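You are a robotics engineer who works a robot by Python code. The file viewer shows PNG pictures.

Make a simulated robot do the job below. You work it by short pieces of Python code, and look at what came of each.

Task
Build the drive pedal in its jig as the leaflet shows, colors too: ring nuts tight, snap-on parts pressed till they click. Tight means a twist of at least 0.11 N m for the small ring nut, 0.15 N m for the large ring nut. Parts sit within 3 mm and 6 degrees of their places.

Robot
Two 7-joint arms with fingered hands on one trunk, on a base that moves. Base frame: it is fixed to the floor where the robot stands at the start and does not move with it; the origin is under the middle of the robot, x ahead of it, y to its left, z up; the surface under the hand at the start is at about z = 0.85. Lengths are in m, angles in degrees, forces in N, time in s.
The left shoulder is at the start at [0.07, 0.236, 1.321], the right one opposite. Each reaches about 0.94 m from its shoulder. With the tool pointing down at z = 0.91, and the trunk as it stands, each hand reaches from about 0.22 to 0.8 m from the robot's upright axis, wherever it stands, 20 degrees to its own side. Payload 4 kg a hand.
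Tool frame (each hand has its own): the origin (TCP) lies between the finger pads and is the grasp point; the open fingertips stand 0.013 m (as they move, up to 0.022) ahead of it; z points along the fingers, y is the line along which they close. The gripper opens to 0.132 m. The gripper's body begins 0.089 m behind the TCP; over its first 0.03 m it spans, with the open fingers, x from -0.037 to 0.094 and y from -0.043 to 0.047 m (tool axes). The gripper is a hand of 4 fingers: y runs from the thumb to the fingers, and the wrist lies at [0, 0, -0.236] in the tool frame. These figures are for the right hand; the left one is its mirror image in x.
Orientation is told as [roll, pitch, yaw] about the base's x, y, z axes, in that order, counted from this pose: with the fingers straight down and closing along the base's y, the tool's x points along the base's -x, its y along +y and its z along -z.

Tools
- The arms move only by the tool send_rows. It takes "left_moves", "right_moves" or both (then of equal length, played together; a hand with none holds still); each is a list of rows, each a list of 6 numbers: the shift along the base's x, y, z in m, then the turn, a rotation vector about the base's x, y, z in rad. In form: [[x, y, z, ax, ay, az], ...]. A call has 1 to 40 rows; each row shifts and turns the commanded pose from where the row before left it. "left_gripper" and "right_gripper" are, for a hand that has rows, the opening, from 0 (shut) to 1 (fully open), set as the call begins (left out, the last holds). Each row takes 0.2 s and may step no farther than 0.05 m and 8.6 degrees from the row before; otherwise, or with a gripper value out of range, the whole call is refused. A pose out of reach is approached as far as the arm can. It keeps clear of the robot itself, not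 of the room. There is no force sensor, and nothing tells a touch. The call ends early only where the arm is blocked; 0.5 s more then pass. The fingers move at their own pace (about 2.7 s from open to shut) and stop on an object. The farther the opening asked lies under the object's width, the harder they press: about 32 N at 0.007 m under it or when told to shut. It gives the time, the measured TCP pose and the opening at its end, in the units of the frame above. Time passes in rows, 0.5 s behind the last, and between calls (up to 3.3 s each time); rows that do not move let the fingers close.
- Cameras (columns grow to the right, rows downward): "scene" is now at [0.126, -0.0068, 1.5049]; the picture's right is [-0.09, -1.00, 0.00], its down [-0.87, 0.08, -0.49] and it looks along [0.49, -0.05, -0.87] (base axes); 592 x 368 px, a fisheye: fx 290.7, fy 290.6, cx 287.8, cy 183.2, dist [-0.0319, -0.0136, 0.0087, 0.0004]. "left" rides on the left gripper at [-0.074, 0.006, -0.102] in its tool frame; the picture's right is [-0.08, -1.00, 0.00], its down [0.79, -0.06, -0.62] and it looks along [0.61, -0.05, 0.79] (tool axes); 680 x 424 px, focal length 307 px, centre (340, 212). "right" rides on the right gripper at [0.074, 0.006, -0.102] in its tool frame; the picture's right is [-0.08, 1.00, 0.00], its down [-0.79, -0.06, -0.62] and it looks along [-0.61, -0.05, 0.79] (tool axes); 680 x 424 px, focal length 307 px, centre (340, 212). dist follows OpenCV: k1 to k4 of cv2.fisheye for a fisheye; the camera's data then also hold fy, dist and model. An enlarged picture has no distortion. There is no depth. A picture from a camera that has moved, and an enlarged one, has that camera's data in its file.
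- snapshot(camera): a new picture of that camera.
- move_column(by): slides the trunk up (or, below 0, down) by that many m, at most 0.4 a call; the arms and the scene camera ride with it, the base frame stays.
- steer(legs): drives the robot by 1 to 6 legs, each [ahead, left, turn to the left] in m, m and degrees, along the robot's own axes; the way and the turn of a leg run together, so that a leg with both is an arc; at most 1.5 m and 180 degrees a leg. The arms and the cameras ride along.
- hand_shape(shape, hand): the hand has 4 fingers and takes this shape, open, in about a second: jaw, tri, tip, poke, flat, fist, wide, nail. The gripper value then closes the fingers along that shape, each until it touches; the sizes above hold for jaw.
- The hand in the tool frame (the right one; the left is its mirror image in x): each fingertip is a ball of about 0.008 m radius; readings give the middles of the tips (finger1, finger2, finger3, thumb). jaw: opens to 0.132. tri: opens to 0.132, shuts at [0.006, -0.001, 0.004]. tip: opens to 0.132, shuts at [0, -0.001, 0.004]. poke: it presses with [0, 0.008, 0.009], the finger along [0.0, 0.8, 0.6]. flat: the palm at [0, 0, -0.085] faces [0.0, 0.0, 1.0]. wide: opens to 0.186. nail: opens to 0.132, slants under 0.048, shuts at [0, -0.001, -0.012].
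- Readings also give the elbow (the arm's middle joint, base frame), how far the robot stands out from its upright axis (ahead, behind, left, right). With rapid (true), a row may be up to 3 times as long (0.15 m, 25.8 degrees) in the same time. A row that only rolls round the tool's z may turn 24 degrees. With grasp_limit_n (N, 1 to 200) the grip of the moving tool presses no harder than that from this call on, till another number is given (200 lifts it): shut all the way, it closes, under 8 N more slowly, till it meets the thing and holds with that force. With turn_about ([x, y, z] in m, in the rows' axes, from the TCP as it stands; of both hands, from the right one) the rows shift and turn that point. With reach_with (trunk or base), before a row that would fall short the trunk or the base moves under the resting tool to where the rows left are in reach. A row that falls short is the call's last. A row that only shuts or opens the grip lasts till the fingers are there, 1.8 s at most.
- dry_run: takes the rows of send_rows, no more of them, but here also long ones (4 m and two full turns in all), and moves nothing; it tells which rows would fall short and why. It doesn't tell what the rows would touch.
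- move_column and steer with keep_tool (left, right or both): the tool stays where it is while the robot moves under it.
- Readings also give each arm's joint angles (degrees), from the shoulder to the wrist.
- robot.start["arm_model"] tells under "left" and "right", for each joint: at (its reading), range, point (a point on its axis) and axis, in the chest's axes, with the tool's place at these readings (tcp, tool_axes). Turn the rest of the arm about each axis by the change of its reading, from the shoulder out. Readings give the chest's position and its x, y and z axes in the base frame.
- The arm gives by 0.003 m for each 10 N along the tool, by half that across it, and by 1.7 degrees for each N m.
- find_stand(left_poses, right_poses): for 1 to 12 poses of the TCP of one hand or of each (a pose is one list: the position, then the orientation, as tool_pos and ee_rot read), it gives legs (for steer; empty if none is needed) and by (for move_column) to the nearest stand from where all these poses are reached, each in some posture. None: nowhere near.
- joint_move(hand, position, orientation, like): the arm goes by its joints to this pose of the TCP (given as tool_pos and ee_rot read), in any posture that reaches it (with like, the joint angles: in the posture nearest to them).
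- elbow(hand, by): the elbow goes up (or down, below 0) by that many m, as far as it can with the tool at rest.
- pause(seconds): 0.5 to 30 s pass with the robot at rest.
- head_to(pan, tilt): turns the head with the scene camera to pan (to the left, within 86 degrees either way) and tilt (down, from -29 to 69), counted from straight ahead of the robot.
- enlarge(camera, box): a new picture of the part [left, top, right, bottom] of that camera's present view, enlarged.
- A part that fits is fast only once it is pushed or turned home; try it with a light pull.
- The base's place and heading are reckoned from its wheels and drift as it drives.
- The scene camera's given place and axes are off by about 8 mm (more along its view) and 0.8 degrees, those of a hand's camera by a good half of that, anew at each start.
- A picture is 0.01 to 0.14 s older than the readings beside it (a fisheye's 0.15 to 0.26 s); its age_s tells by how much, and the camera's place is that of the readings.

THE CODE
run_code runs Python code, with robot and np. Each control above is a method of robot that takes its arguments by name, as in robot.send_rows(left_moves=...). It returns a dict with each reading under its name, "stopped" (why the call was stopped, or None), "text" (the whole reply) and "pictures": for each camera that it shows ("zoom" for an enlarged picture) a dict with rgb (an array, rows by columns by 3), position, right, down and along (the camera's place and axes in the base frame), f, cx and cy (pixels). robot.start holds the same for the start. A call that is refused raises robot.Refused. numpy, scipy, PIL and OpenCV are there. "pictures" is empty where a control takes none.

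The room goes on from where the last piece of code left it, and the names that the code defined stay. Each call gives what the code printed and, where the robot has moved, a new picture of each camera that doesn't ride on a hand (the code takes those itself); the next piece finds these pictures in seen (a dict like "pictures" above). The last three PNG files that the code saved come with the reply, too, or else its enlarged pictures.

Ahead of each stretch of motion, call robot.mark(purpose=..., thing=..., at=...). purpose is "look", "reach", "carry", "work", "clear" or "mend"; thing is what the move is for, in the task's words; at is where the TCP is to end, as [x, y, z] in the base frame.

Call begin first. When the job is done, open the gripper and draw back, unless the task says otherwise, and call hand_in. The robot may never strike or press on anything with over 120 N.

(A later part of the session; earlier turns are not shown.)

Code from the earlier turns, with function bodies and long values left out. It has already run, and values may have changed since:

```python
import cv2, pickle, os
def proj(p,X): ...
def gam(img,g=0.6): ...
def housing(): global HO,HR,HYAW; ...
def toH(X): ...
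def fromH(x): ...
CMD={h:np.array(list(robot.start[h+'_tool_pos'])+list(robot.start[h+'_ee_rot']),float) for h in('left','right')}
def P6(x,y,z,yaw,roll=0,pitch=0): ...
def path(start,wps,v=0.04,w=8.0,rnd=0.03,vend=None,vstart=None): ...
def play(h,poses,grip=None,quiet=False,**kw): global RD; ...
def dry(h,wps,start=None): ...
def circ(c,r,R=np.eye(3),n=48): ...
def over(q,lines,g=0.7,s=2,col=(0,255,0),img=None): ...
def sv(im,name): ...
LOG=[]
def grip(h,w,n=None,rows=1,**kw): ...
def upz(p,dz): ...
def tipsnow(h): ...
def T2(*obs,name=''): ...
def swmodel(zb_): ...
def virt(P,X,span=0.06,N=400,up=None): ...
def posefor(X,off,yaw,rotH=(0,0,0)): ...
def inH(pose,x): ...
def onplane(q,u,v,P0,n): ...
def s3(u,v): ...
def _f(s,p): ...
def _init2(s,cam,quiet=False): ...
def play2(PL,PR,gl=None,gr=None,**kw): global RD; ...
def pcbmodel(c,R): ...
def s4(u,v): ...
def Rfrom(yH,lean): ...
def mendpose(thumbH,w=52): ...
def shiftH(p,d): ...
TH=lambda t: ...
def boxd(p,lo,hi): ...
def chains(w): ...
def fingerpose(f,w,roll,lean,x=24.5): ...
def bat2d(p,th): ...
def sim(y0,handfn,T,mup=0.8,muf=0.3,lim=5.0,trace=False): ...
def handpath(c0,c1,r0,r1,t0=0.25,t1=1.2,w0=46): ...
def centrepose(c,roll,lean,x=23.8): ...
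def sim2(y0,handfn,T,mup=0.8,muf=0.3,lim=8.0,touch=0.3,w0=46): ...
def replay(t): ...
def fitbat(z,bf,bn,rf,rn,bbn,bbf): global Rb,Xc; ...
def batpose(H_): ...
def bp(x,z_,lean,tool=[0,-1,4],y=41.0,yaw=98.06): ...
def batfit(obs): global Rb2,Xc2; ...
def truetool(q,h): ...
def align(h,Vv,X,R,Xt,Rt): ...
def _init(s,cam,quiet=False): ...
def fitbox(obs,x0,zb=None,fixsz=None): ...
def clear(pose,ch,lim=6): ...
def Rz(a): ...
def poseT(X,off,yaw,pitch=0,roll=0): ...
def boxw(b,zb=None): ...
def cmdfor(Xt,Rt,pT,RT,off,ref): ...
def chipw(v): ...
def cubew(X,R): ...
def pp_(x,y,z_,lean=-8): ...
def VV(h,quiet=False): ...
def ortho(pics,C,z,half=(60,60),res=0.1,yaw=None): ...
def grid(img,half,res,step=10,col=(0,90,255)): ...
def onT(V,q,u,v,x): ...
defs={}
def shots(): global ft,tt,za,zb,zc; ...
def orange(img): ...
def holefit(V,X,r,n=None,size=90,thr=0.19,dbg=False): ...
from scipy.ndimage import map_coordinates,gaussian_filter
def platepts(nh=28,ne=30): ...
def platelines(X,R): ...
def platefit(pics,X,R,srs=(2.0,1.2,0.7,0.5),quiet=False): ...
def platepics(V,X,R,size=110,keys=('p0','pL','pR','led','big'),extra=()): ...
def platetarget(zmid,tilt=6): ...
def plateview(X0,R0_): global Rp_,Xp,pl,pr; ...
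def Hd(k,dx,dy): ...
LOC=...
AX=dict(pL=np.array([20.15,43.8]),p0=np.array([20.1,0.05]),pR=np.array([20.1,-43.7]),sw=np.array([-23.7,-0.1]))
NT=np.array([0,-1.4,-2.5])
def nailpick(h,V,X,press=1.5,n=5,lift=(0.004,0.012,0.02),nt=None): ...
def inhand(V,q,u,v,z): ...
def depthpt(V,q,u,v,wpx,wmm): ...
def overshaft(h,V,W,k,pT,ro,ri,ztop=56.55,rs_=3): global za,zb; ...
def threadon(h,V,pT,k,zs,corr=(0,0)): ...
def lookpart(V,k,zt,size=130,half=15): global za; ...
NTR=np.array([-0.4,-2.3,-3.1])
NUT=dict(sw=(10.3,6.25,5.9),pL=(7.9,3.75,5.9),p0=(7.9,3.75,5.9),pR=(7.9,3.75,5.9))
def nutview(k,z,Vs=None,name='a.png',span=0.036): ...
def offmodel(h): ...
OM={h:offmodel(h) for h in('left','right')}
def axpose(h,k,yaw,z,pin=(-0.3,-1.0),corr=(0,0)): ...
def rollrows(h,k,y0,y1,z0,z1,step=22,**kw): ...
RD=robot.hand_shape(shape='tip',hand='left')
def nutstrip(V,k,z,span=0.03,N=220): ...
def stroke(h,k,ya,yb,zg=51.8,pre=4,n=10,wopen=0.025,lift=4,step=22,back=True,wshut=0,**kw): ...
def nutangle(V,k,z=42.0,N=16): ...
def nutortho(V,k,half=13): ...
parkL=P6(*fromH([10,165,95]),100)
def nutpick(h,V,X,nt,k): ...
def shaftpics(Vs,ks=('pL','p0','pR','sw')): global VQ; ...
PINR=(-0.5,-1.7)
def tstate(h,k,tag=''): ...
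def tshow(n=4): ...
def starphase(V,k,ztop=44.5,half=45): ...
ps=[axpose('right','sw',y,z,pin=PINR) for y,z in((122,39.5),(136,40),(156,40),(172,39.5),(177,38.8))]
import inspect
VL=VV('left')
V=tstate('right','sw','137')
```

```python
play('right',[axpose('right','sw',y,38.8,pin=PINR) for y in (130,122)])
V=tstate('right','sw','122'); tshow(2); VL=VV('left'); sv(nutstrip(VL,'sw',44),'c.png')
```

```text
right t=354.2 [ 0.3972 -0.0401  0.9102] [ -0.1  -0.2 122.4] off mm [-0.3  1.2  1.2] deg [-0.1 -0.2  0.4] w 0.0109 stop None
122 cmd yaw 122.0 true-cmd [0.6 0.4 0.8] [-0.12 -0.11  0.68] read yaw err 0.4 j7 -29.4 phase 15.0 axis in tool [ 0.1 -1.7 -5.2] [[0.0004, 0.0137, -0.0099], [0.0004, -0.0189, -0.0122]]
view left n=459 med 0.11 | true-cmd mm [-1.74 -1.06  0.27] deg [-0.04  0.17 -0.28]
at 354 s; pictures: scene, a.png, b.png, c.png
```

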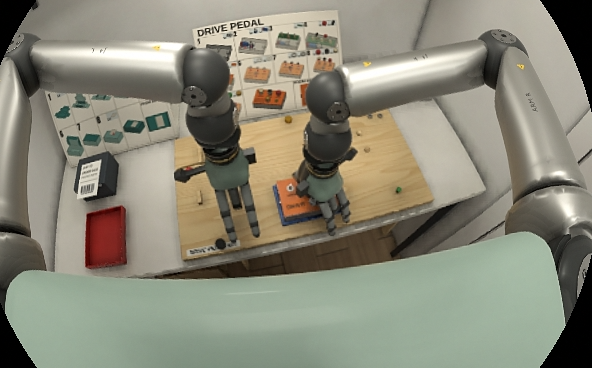

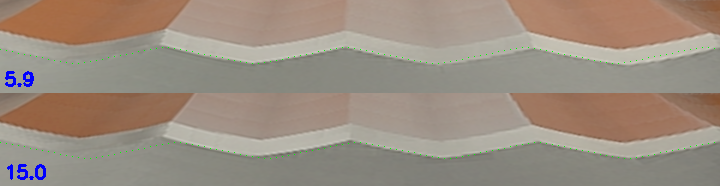

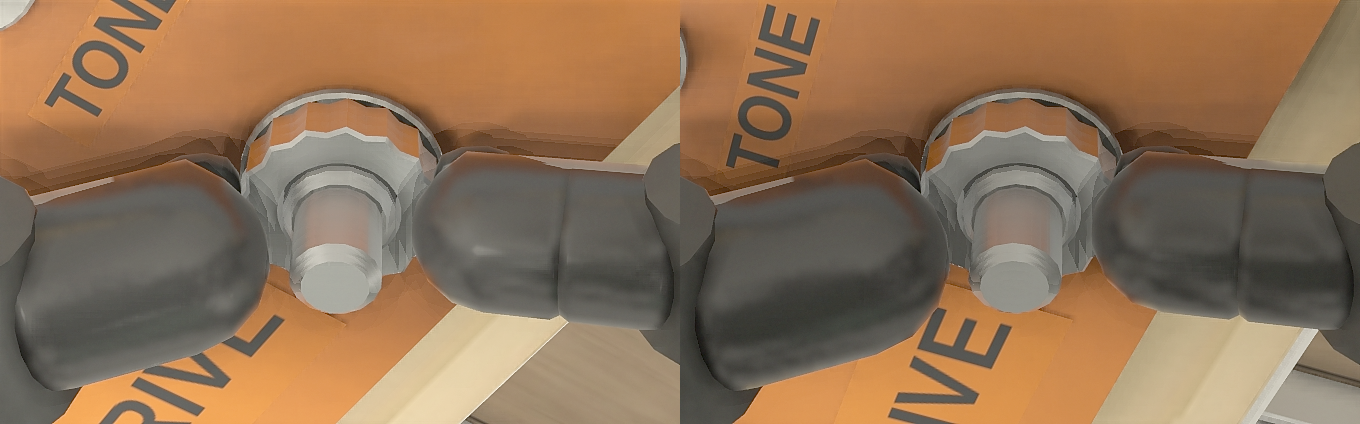

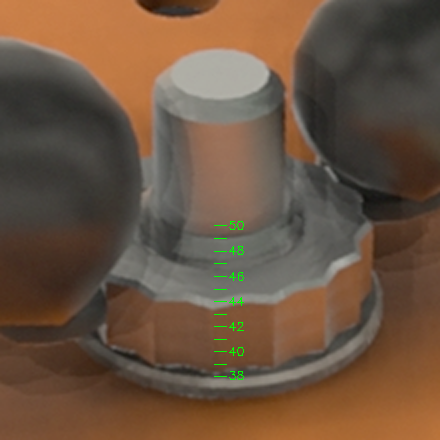

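```python
print([ (round(c[5]),np.round(p[3:]-c[3:],2).tolist()) for cam,c,p,e,n_,rp in LOG if cam=='right'][-30:])
grip('right',0.024)
V=tstate('right','sw','open'); tshow(2)
```

```text
[(138, [-0.13, -0.04, -0.03]), (138, [-0.13, -0.05, -0.03]), (138, [-0.14, -0.05, -0.03]), (138, [-0.14, -0.04, -0.03]), (138, [-0.14, -0.04, -0.02]), (138, [-0.12, -0.04, -0.02]), (138, [-0.1, -0.03, -0.01]), (138, [-0.15, -0.06, -0.04]), (138, [-0.13, -0.06, -0.02]), (138, [-0.15, -0.04, -0.04]), (138, [-0.14, -0.05, -0.02]), (183, [-0.29, -0.3, -0.2]), (183, [-0.25, -0.22, -0.2]), (140, [0.24, -0.06, 0.25]), (140, [0.23, -0.07, 0.37]), (193, [-0.05, -0.07, 0.01]), (193, [-0.02, -0.06, 0.03]), (193, [-0.01, -0.08, 0.02]), (178, [-0.15, -0.35, 0.02]), (154, [-0.2, -0.06, 0.11]), (122, [0.09, 0.1, 0.12]), (122, [0.08, 0.1, 0.11]), (177, [0.18, -0.16, 0.06]), (177, [0.19, -0.24, -0.19]), (167, [-0.05, -0.16, 0.31]), (157, [-0.11, -0.07, 0.25]), (147, [-0.2, -0.27, 0.45]), (147, [-0.19, -0.27, 0.46]), (137, [-0.01, -0.1, 0.41]), (122, [-0.12, -0.11, 0.68])]
right t=355.7 [ 0.3972 -0.0413  0.91  ] [  0.1  -0.2 122.1] off mm [-0.3  0.   1. ] deg [ 0.1 -0.2  0.1] w 0.0238 stop None
  tips [-0.0001, 0.0197, -0.0096] [-0.0004, -0.0226, -0.0122]
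open cmd yaw 122.0 true-cmd [1.  0.3 0.1] [-0.04 -0.17  0.08] read yaw err 0.1 j7 -29.1 phase 16.0 axis in tool [-0.2 -1.4 -5.9] [[-0.0001, 0.0197, -0.0096], [-0.0004, -0.0226, -0.0122]]
at 356 s; pictures: scene, a.png, b.png
```

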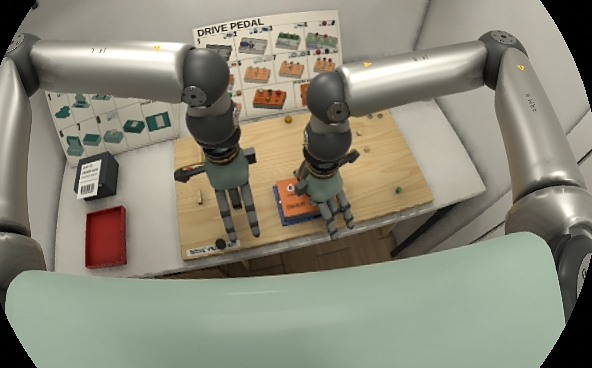

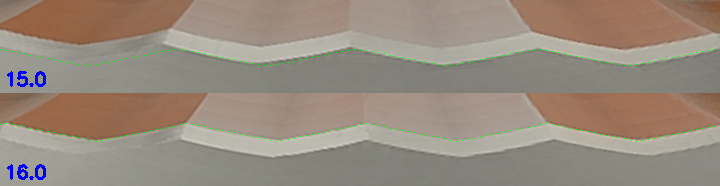

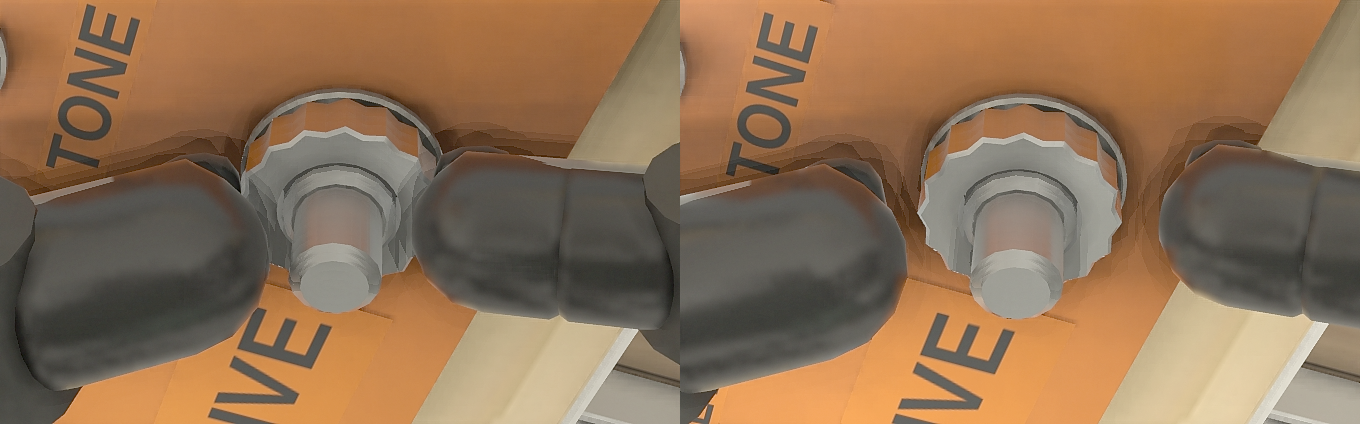

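```python
play('right',[axpose('right','sw',y,z,pin=PINR) for y,z in ((134,39.3),(152,39.5),(168,39.3),(177,38.8))],rapid=True)
grip('right',0,200)
V=tstate('right','sw','grip')
play('right',[axpose('right','sw',y,38.8,pin=PINR) for y in (170,162)])
V=tstate('right','sw','162'); tshow(2)
```

```text
right t=357.0 [ 0.3997 -0.0408  0.9082] [  0.    0.  177.3] off mm [ 0.3  0.6 -0.8] deg [0.  0.  0.3] w 0.0237 stop None
right t=358.3 [ 0.3996 -0.0408  0.9082] [  0.1  -0.1 177. ] off mm [ 0.2  0.6 -0.8] deg [ 0.1 -0.1  0. ] w 0.0129 stop None
  tips [0.0007, 0.0141, -0.0115] [0.0003, -0.0189, -0.0121]
grip cmd yaw 177.0 true-cmd [0.2 0.1 0.6] [ 0.05 -0.17  0.07] read yaw err 0.0 j7 -83.6 phase 19.3 axis in tool [-0.1 -1.3 -5.5] [[0.0007, 0.0141, -0.0115], [0.0003, -0.0189, -0.0121]]
right t=359.2 [ 0.4    -0.0409  0.9085] [ -0.1  -0.4 162. ] off mm [ 1.1  0.7 -0.5] deg [-0.1 -0.4  0. ] w 0.0117 stop None
162 cmd yaw 162.0 true-cmd [1.1 0.2 0.9] [-0.11 -0.27 -0.06] read yaw err 0.0 j7 -69.1 phase 17.7 axis in tool [-0.8 -1.2 -5.2] [[0.0003, 0.0143, -0.01], [0.0002, -0.0182, -0.0124]]
at 359 s; pictures: scene, a.png, b.png
```

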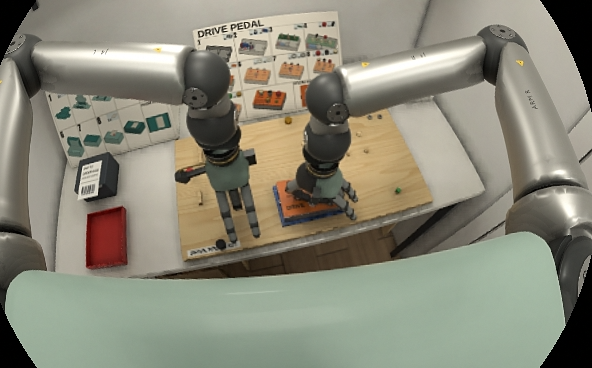

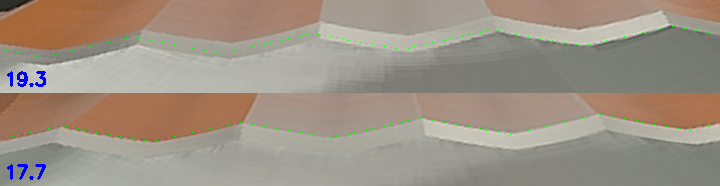

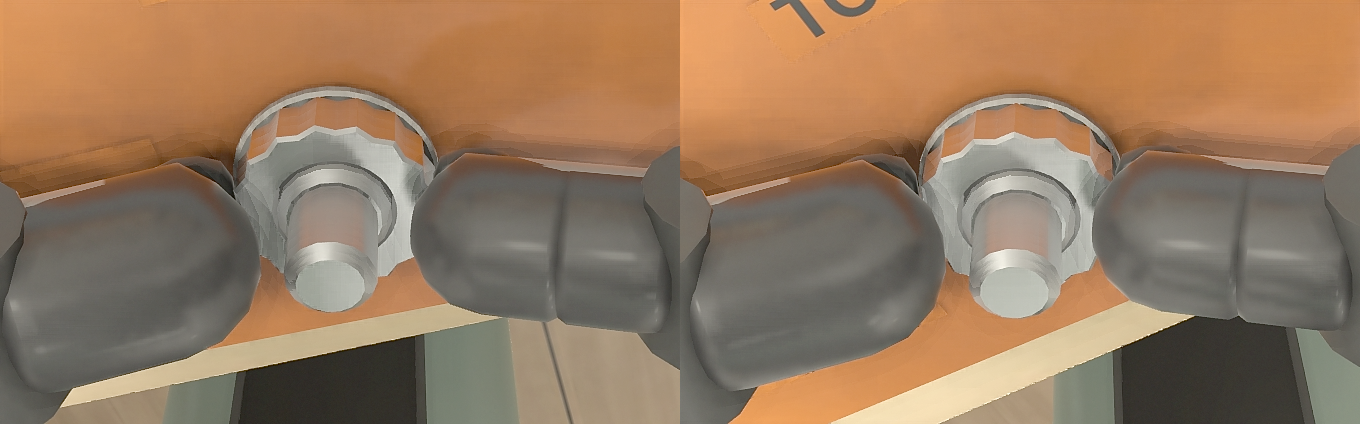

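```python
play('right',[axpose('right','sw',y,38.8,pin=PINR) for y in (157,152)])
V=tstate('right','sw','152'); tshow(2)
```

```text
right t=360.1 [ 0.3987 -0.0415  0.9095] [ -0.2  -0.2 152.1] off mm [0.2 0.1 0.5] deg [-0.2 -0.2  0.1] w 0.0118 stop None
152 cmd yaw 152.0 true-cmd [0.5 0.4 0.7] [-0.24 -0.23  0.04] read yaw err 0.1 j7 -59.3 phase 17.5 axis in tool [-0.  -1.3 -5.3] [[0.0003, 0.0143, -0.01], [0.0002, -0.0182, -0.0124]]
at 360 s; pictures: scene, a.png, b.png
```

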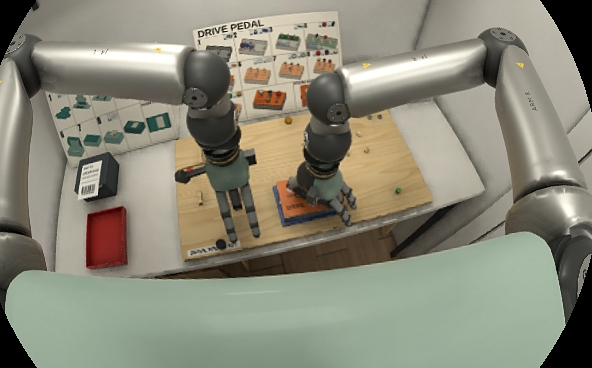

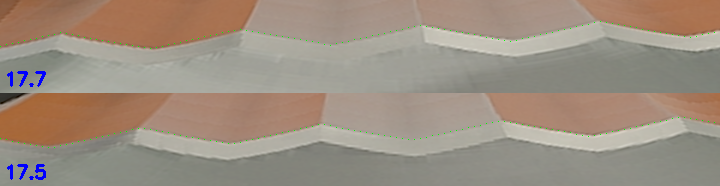

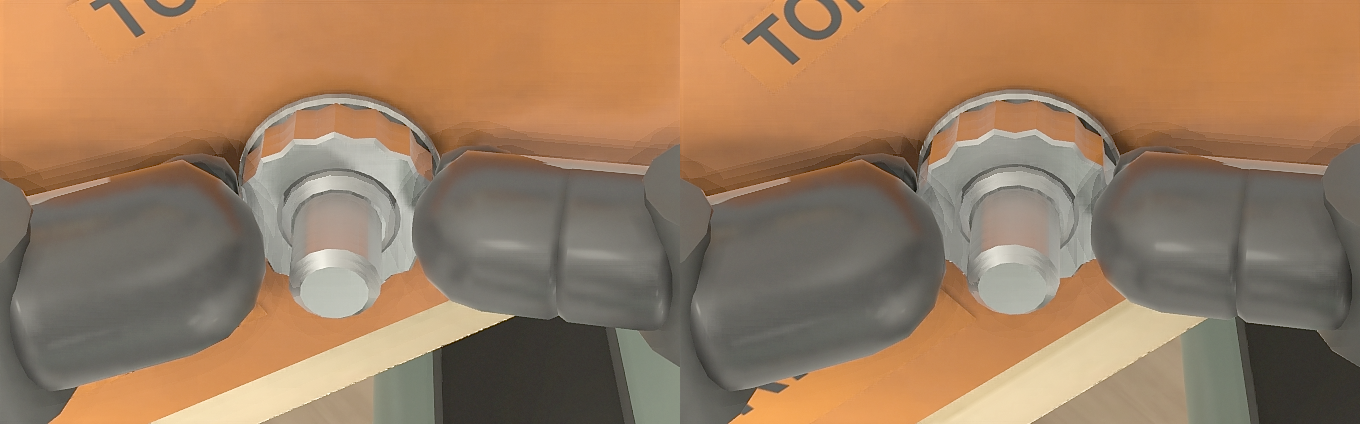

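```python
play('right',[axpose('right','sw',y,38.8,pin=PINR) for y in (147,142)])
V=tstate('right','sw','142'); tshow(2); print(RD['right_fingertips'])
```

```text
right t=361.0 [ 0.3985 -0.0417  0.9098] [ -0.1  -0.3 142.5] off mm [ 0.3 -0.1  0.8] deg [-0.1 -0.3  0.5] w 0.0105 stop None
142 cmd yaw 142.0 true-cmd [0.8 0.2 0.8] [-0.14 -0.38  0.52] read yaw err 0.5 j7 -49.9 phase 16.6 axis in tool [-0.3 -1.4 -5.2] [[-0.0002, 0.0125, -0.0098], [0.0002, -0.0182, -0.0124]]
[[0.0235, 0.0807, 0.0021], [-0.0002, 0.0125, -0.0098], [-0.0231, 0.0813, 0.0015], [0.0002, -0.0182, -0.0124]]
at 361 s; pictures: scene, a.png, b.png
```

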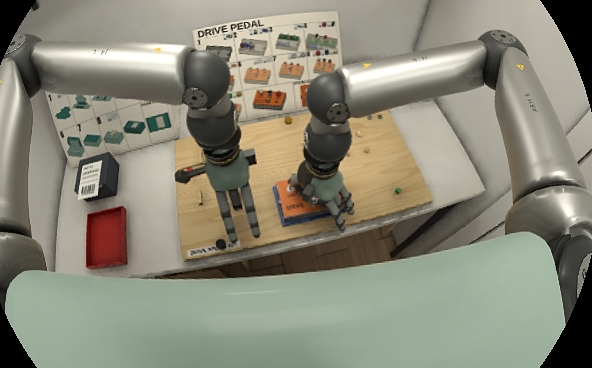

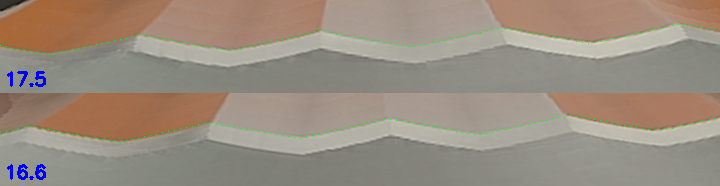

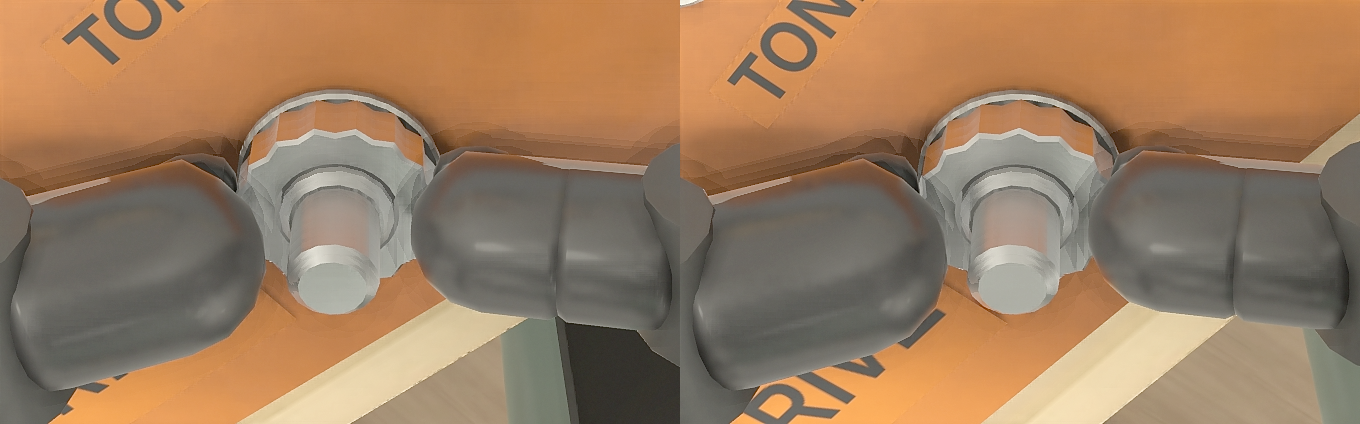

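```python
play('right',[axpose('right','sw',y,38.8,pin=PINR) for y in (137,132)])
V=tstate('right','sw','132'); tshow(2); print(RD['right_fingertips'])
```

```text
right t=361.8 [ 0.3975 -0.0408  0.9099] [  0.   -0.2 132.3] off mm [-0.3  0.7  0.9] deg [ 0.  -0.2  0.3] w 0.01 stop None
132 cmd yaw 132.0 true-cmd [0.4 0.4 1.2] [ 0.05 -0.14  0.49] read yaw err 0.3 j7 -39.7 phase 6.9 axis in tool [ 0.2 -1.7 -4.9] [[-0.0002, 0.0125, -0.0098], [0.0002, -0.0182, -0.0124]]
[[0.0229, 0.0782, 0.0034], [-0.0002, 0.0125, -0.0098], [-0.0233, 0.0781, 0.004], [0.0002, -0.0182, -0.0124]]
at 362 s; pictures: scene, a.png, b.png
```

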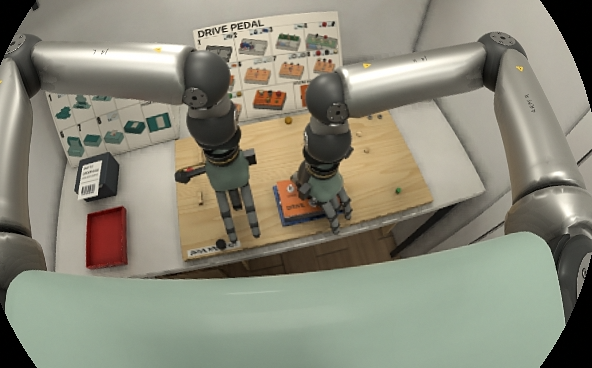

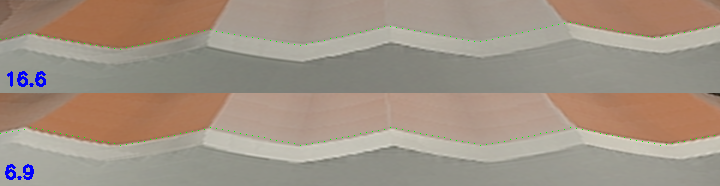

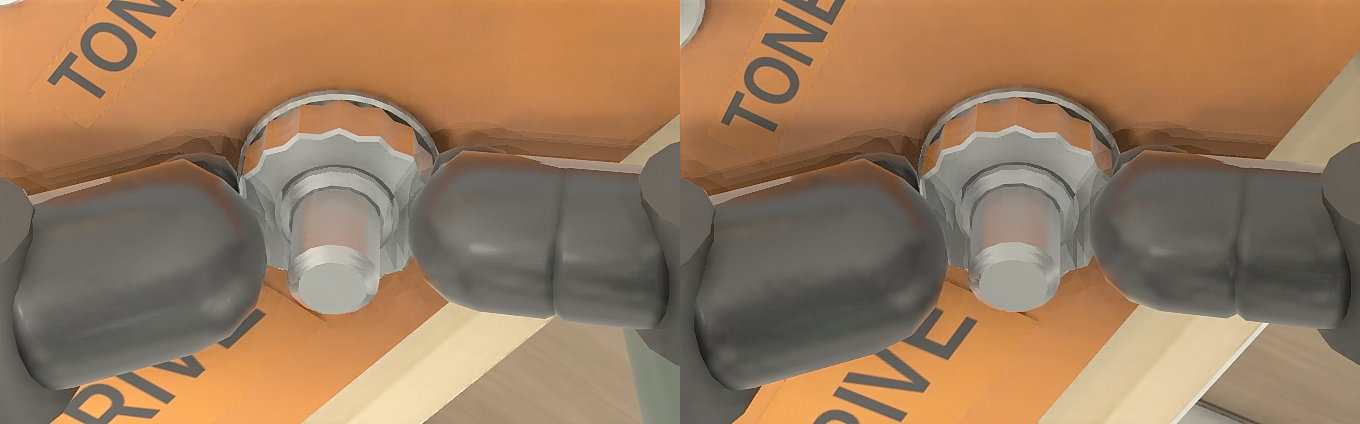

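```python
play('right',[axpose('right','sw',y,38.8,pin=PINR) for y in (127,122)])
V=tstate('right','sw','122'); tshow(2); print(RD['right_fingertips'])
VL=VV('left'); sv(nutstrip(VL,'sw',44),'c.png')
```

```text
right t=362.7 [ 0.3969 -0.0404  0.9096] [  0.1   0.  122.2] off mm [-0.6  0.9  0.6] deg [0.1 0.  0.2] w 0.0099 stop None
122 cmd yaw 122.0 true-cmd [0.3 0.9 1.2] [ 0.11 -0.08  0.22] read yaw err 0.2 j7 -29.2 phase 7.0 axis in tool [ 0.7 -1.7 -4.8] [[0.0004, 0.0144, -0.0105], [0.0002, -0.0182, -0.0124]]
[[0.0238, 0.0778, 0.0045], [0.0004, 0.0144, -0.0105], [-0.0233, 0.0781, 0.004], [0.0002, -0.0182, -0.0124]]
view left n=404 med 0.12 | true-cmd mm [-1.92 -1.18  0.07] deg [-0.05  0.16 -0.28]
at 363 s; pictures: scene, a.png, b.png, c.png
```

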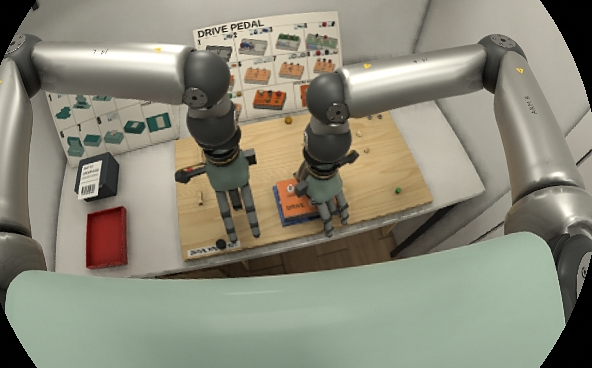

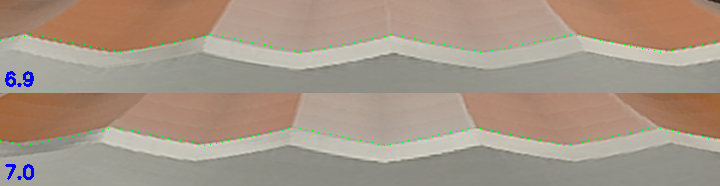

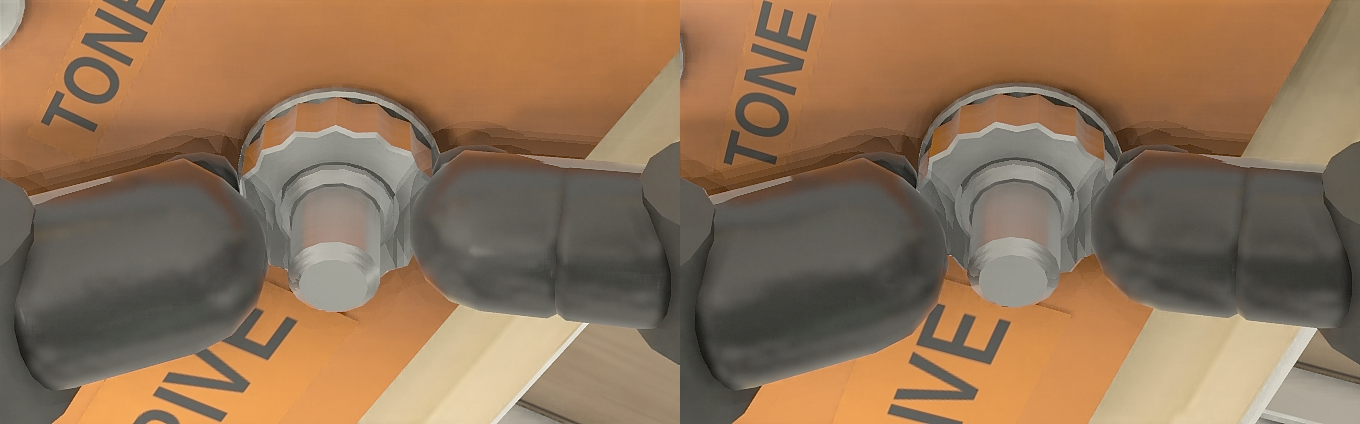

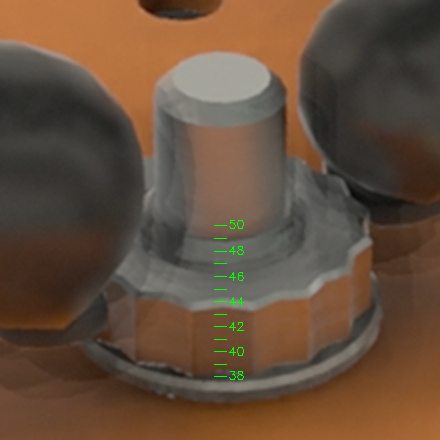

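```python
print({k:np.round(toH(v),1) for k,v in LOC.items()}); print(NT,NTR,NUT,parkL)
for cam,c,p,e,n_,rp in LOG:
    if cam=='right': 
        hh=toH(c[:3]); 
        if hh[0]>150 and hh[1]<-150: print(np.round(hh),np.round(c[3:]),np.round((p-c)[:3]*1000,1),n_)
```

```text
{'wA': array([-29.3, 124.4,   0. ]), 'wC': array([ -45.4, -200.2,    0. ]), 'wL': array([245.4, 133.8,   0. ]), 'wB': array([143.5, -41.2,   0. ]), 'nL': array([154. , 109.6,   0. ]), 'n1': array([ 122.5, -187.2,    0. ]), 'n2': array([ 218.1, -252.9,    0. ]), 'n3': array([ 215. , -285.9,    0. ]), 'kR': array([142.2, 283.5,   0. ]), 'kC': array([250.8, 185.7,   0. ]), 'kB': array([-67.2, 227.2,   0. ]), 'cap': array([252.3,  -8.2,   0. ]), 'led': array([ -35.1, -229. ,    0. ])}
[ 0.  -1.4 -2.5] [-0.4 -2.3 -3.1] {'sw': (10.3, 6.25, 5.9), 'pL': (7.9, 3.75, 5.9), 'p0': (7.9, 3.75, 5.9), 'pR': (7.9, 3.75, 5.9)} [  0.4105   0.1284   0.9652   0.       0.     100.    ]
[ 211. -197.   24.] [ 0.  0. 30.] [ 0.6 -0.1 -0.2] 111
[ 211. -197.   24.] [ 0.  0. 30.] [ 0.4 -0.2 -0.5] 108
at 363 s; pictures: none, as the robot has not moved
```

```python
c0=CMD['right'].copy()
hov=P6(*fromH([218.1-2.0,-252.9,20]),98)
robot.mark(purpose='clear',thing='large ring nut',at=[float(x) for x in upz(c0,0.04)[:3]])
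wps=[upz(c0,0.042),P6(*fromH([110,-140,82]),110),P6(*fromH([216,-253,50]),98),hov]
dry('right',wps)
ps=path(c0,wps,v=0.045,w=8,rnd=0.03,vend=0.01,vstart=0.006)
play('right',[c0,c0]+ps[:3],grip=0.019)
robot.mark(purpose='reach',thing='small ring nut',at=[float(x) for x in LOC['n2']])
play('right',ps[3:])
V=VV('right'); zq=nutortho(V,'n2'); print(RD['right_fingertips']); sv(over(V.z(LOC['n2'],150),[],0.7,1),'a.png')
```

```text
every row is in reach
right fingertips at the last pose, as now bent (base frame): [[0.598, -0.29, 0.886], [0.659, -0.259, 0.9], [0.592, -0.245, 0.886], [0.69, -0.254, 0.902]]
right t=365.0 [ 0.4074 -0.05    0.9484] [  0.2   0.  121.2] off mm [-1.  -0.4 -0.4] deg [0.2 0.  0. ] w 0.0199 stop None
right t=367.5 [ 0.6716 -0.256   0.8908] [ 0.   0.1 98.1] off mm [-1.5  0.5  0.6] deg [0.  0.1 0.1] w 0.0199 stop None
view right n=236 med 0.07 | true-cmd mm [-0.88 -0.24  0.27] deg [0.02 0.06 0.04]
camera from part [-12.8048 -72.2992 121.0697] part in tool [-0.1534 -2.9278 20.2651]
[[0.0231, 0.1025, -0.0126], [0.0006, 0.0171, -0.0112], [-0.0228, 0.1002, -0.011], [0.0001, -0.0192, -0.0113]]
at 367 s; pictures: scene, b.png, a.png
```

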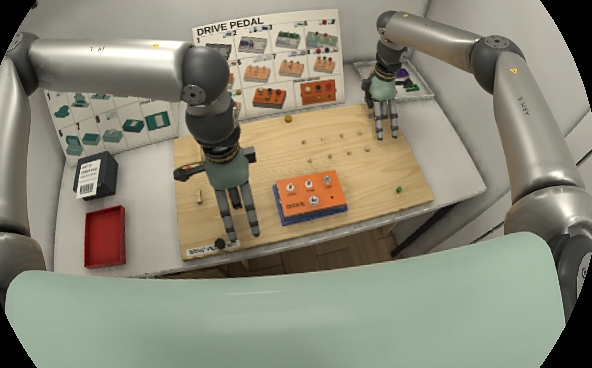

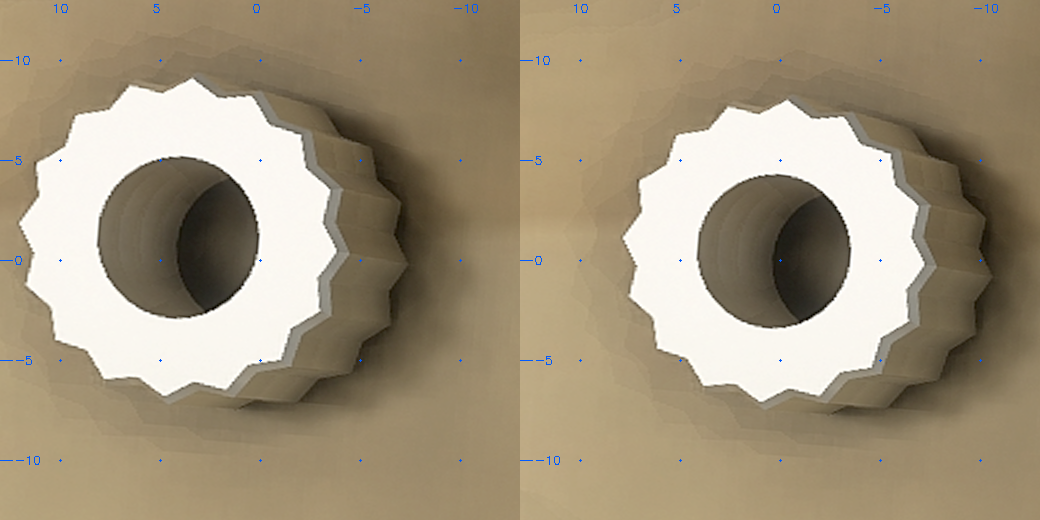

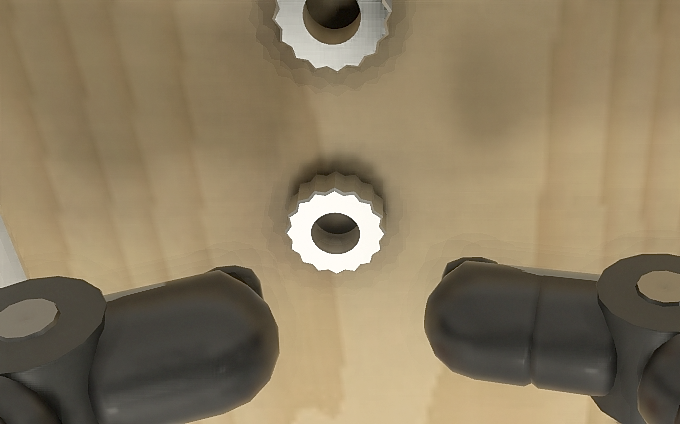

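```python
X=LOC['n2']+HR@np.array([0.45,0.3,0])/1000
nutpick('right',V,X,[-0.2,-1.8,0.3],'pL')
V=VV('right'); za=V.z(V.fromT([0,-1.5,-5]),100); sv(over(za,[circ(V.fromT([-0.5,-1.7,-5.1]),0.0038),circ(V.fromT([-0.5,-1.7,-5.1]),0.0075)],0.7),'a.png')
lookn3=nutortho(V,'n3')
```

```text
right t=369.2 [ 0.6749 -0.2549  0.8705] [-0.1  0.1 98.1] off mm [0.2 1.1 0.3] deg [-0.1  0.1  0.1] w 0.0199 stop None
right t=370.5 [ 0.6744 -0.2552  0.8709] [ 0.   0.1 98.1] off mm [-0.3  0.8  0.7] deg [0.  0.1 0.1] w 0.0085 stop None
  tips [0.0011, 0.0123, -0.0113] [0.0, -0.0156, -0.0117]
right t=371.5 [ 0.6753 -0.2555  0.8918] [-0.1  0.1 98.1] off mm [0.6 0.5 0.6] deg [-0.1  0.1  0.1] w 0.0082 stop None
[[0.0233, 0.0833, 0.0017], [0.0, 0.0121, -0.0102], [-0.0233, 0.0836, 0.0013], [-0.0005, -0.0152, -0.0122]]
view right n=207 med 0.07 | true-cmd mm [-1.43 -0.45  0.31] deg [-0.07  0.09  0.  ]
camera from part [ -8.9137 -39.1644 122.1749] part in tool [32.9072  1.166  21.3972]
at 372 s; pictures: scene, a.png, b.png
```

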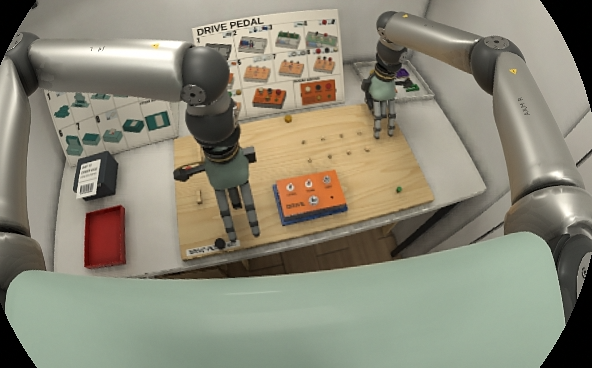

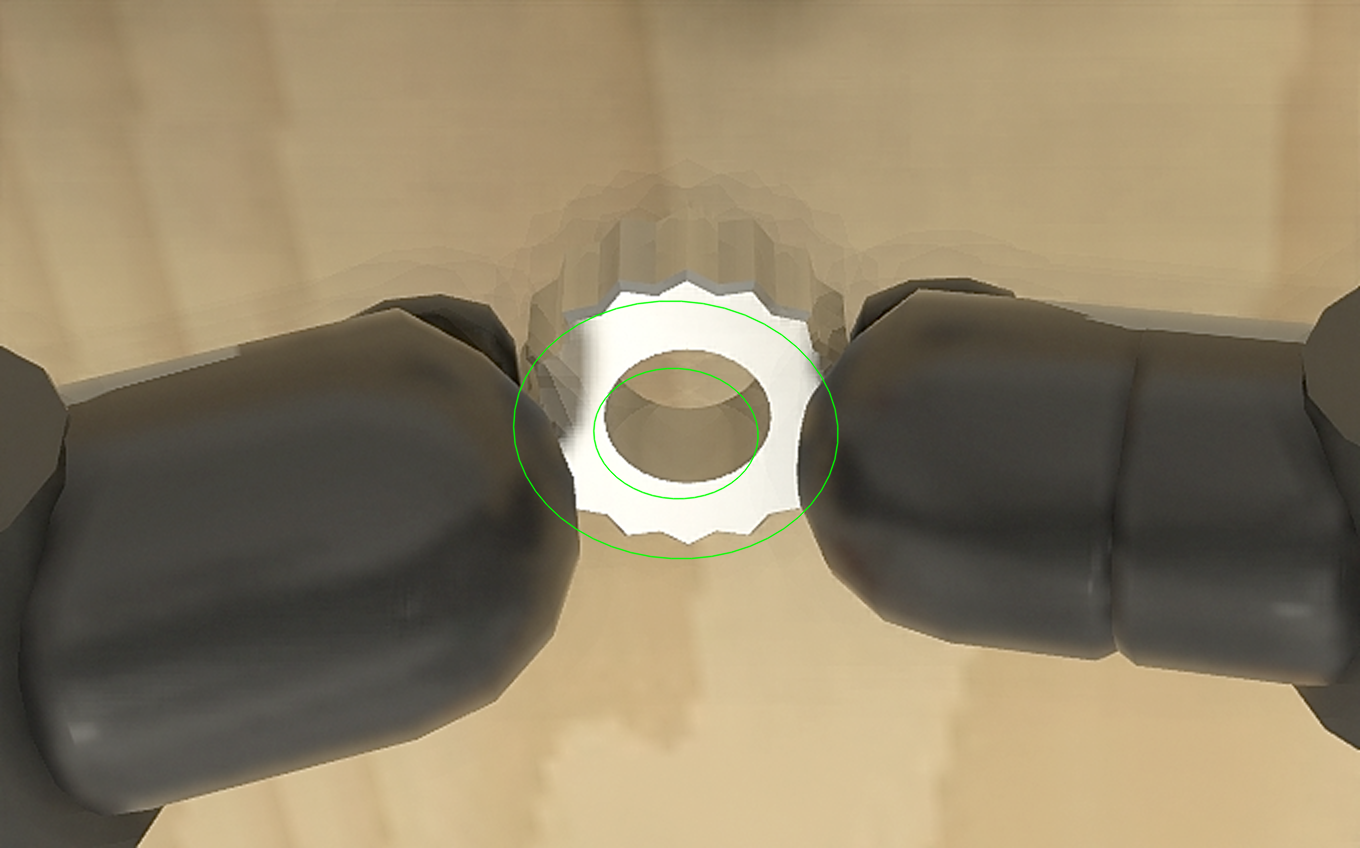

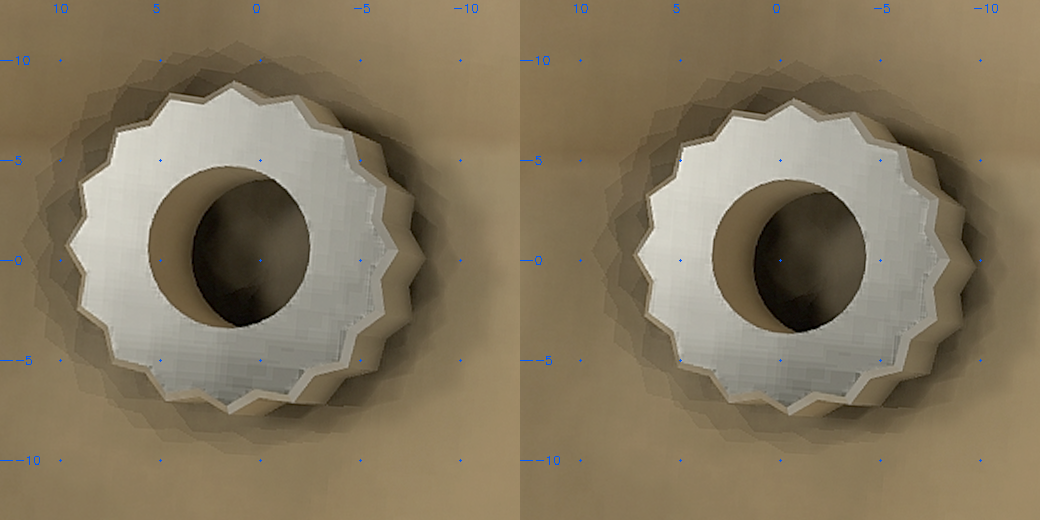

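```python
print(depthpt(V,za,687.5,416,166,7.65), inhand(V,za,687.5/2,416/2,-5.1), inhand(V,za,687.5,416,-5.1))
LOC['n3']=LOC['n3']+HR@np.array([0.2,-0.45,0])/1000
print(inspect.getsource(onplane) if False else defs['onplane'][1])
```

```text
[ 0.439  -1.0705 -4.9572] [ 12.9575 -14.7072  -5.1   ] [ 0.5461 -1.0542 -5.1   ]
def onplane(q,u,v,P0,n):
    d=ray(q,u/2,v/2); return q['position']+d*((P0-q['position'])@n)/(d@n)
at 372 s; pictures: none, as the robot has not moved
```

```python
pT=np.array([0.5,-1.05,-5.05])
tg=axpose('right','pL',82,62.0,pin=pT[:2])
robot.mark(purpose='carry',thing='small ring nut',at=[float(x) for x in axpose('right','pL',82,46,pin=pT[:2])[:3]])
c0=CMD['right'].copy()
wps=[P6(*fromH([185,-205,78]),96),upz(tg,0.017),tg]
dry('right',wps)
PR=path(c0,wps,v=0.045,rnd=0.025,vend=0.008)
parkL=P6(*fromH([10,200,92]),100)
PL=path(CMD['left'],[parkL],v=0.012)
play2(PL,PR)
V=VV('right'); VL=VV('left'); qb=overshaft('right',V,VL,'pL',pT,7.5,3.82); print(RD['right_fingertips'])
```

```text
every row is in reach
right fingertips at the last pose, as now bent (base frame): [[0.349, -0.001, 0.93], [0.422, 0.012, 0.942], [0.354, 0.045, 0.931], [0.449, 0.008, 0.944]]
left t=375.1 [0.4015 0.1646 0.9625] [ 0.   0.  99.7] off mm [-4.1  1.6  0.3] deg [ 0.   0.  -0.3] w 0.0249 stop None
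right t=375.1 [0.4339 0.0097 0.9322] [-0.1 -0.2 82.3] off mm [-0.8 -0.6  0. ] deg [-0.1 -0.2  0.3] w 0.0081 stop None
view right n=325 med 0.12 | true-cmd mm [ 1.27 -0.63 -0.42] deg [-0.06 -0.19  0.21]
view left n=414 med 0.10 | true-cmd mm [-1.63 -1.55 -0.31] deg [-0.03  0.19 -0.28]
part H [19.44 43.11 66.63] axis [19.47 43.63]
[[0.0232, 0.082, 0.0015], [0.0, 0.0121, -0.0102], [-0.0233, 0.0819, 0.0014], [-0.0005, -0.0152, -0.0122]]
at 375 s; pictures: scene, a.png, b.png
```

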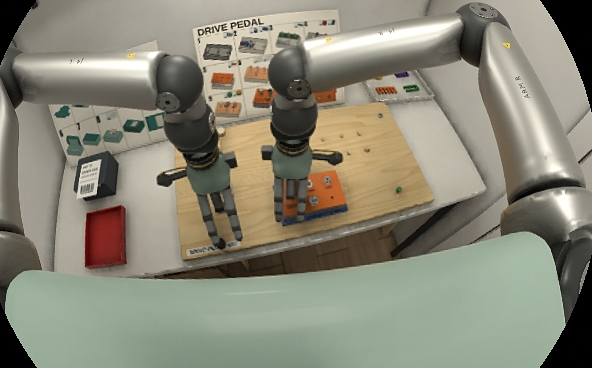

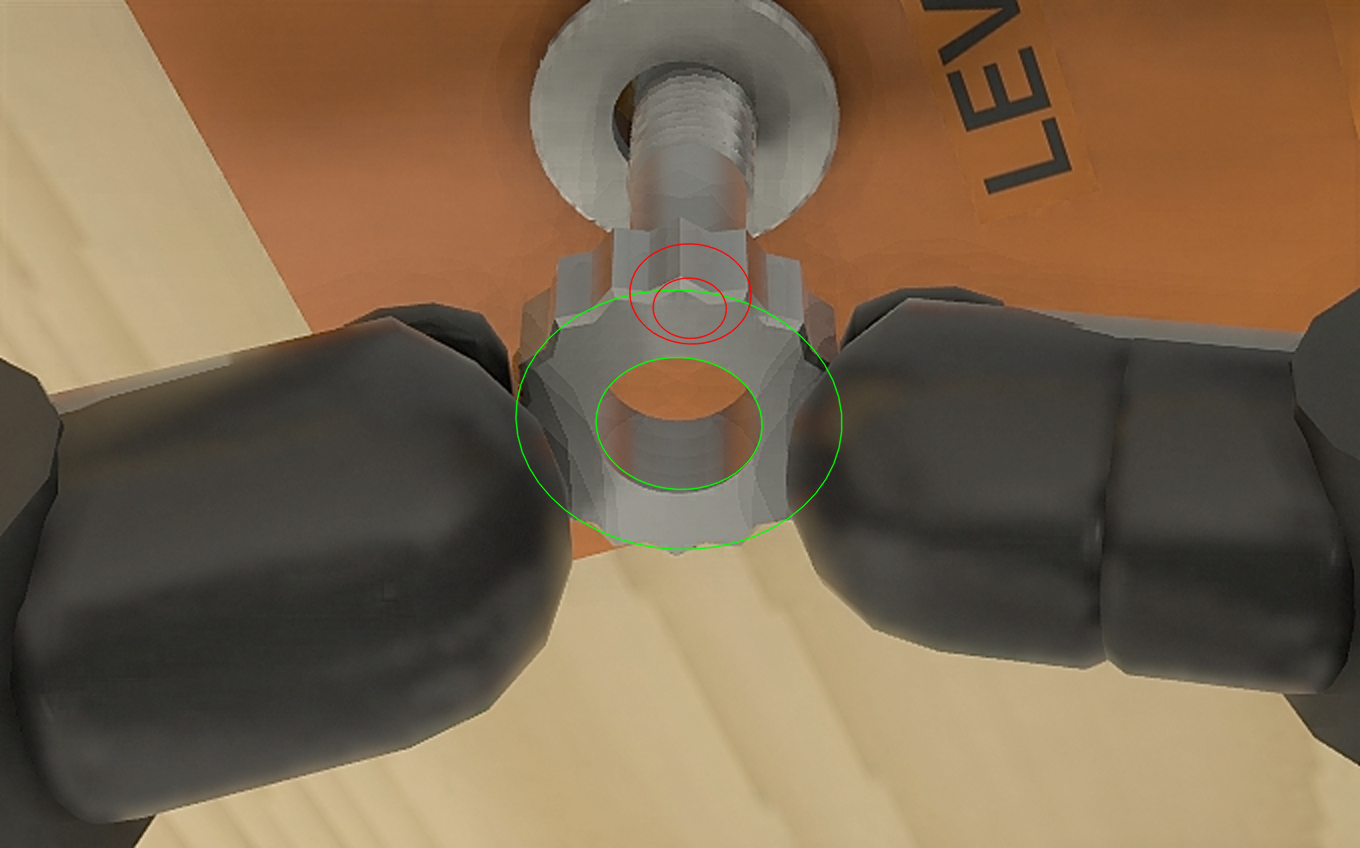

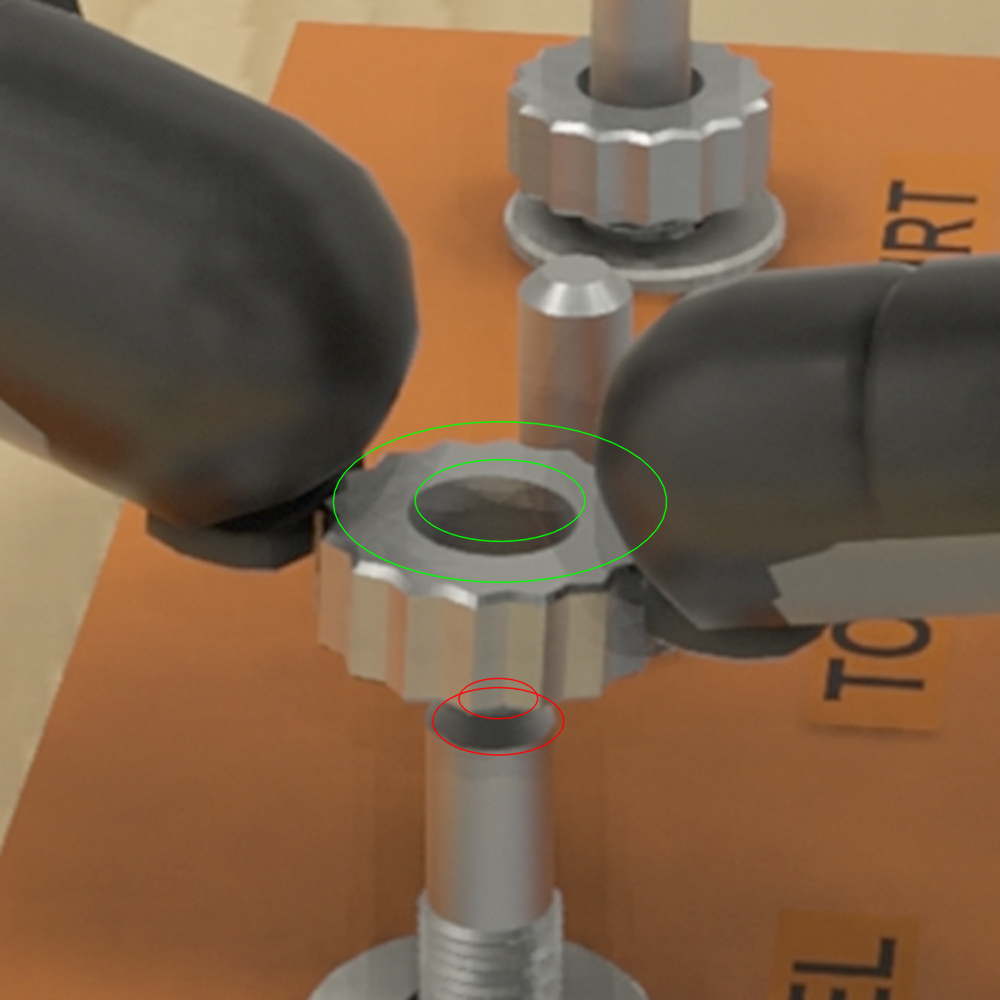

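```python
threadon('right',V,pT,'pL',[64,61,57.5,54,51],corr=(0,0.1))
V=VV('right'); VL=VV('left'); qb=overshaft('right',V,VL,'pL',pT,7.5,3.82); print(RD['right_fingertips'])
```

```text
right t=376.4 [0.4332 0.011  0.9162] [-0.1 -0.2 82.3] off mm [-1.4  0.1 -0.3] deg [-0.1 -0.2  0.3] w 0.0084 stop None
view right n=328 med 0.13 | true-cmd mm [ 1.01 -0.63 -0.16] deg [-0.02 -0.18  0.2 ]
view left n=412 med 0.11 | true-cmd mm [-1.56 -1.79  0.36] deg [-0.03  0.19 -0.29]
part H [19.22 43.77 51.26] axis [19.47 43.63]
[[0.0232, 0.082, 0.0015], [-0.0002, 0.0108, -0.0111], [-0.0233, 0.0819, 0.0014], [0.0002, -0.0159, -0.0107]]
at 376 s; pictures: scene, a.png, b.png
```

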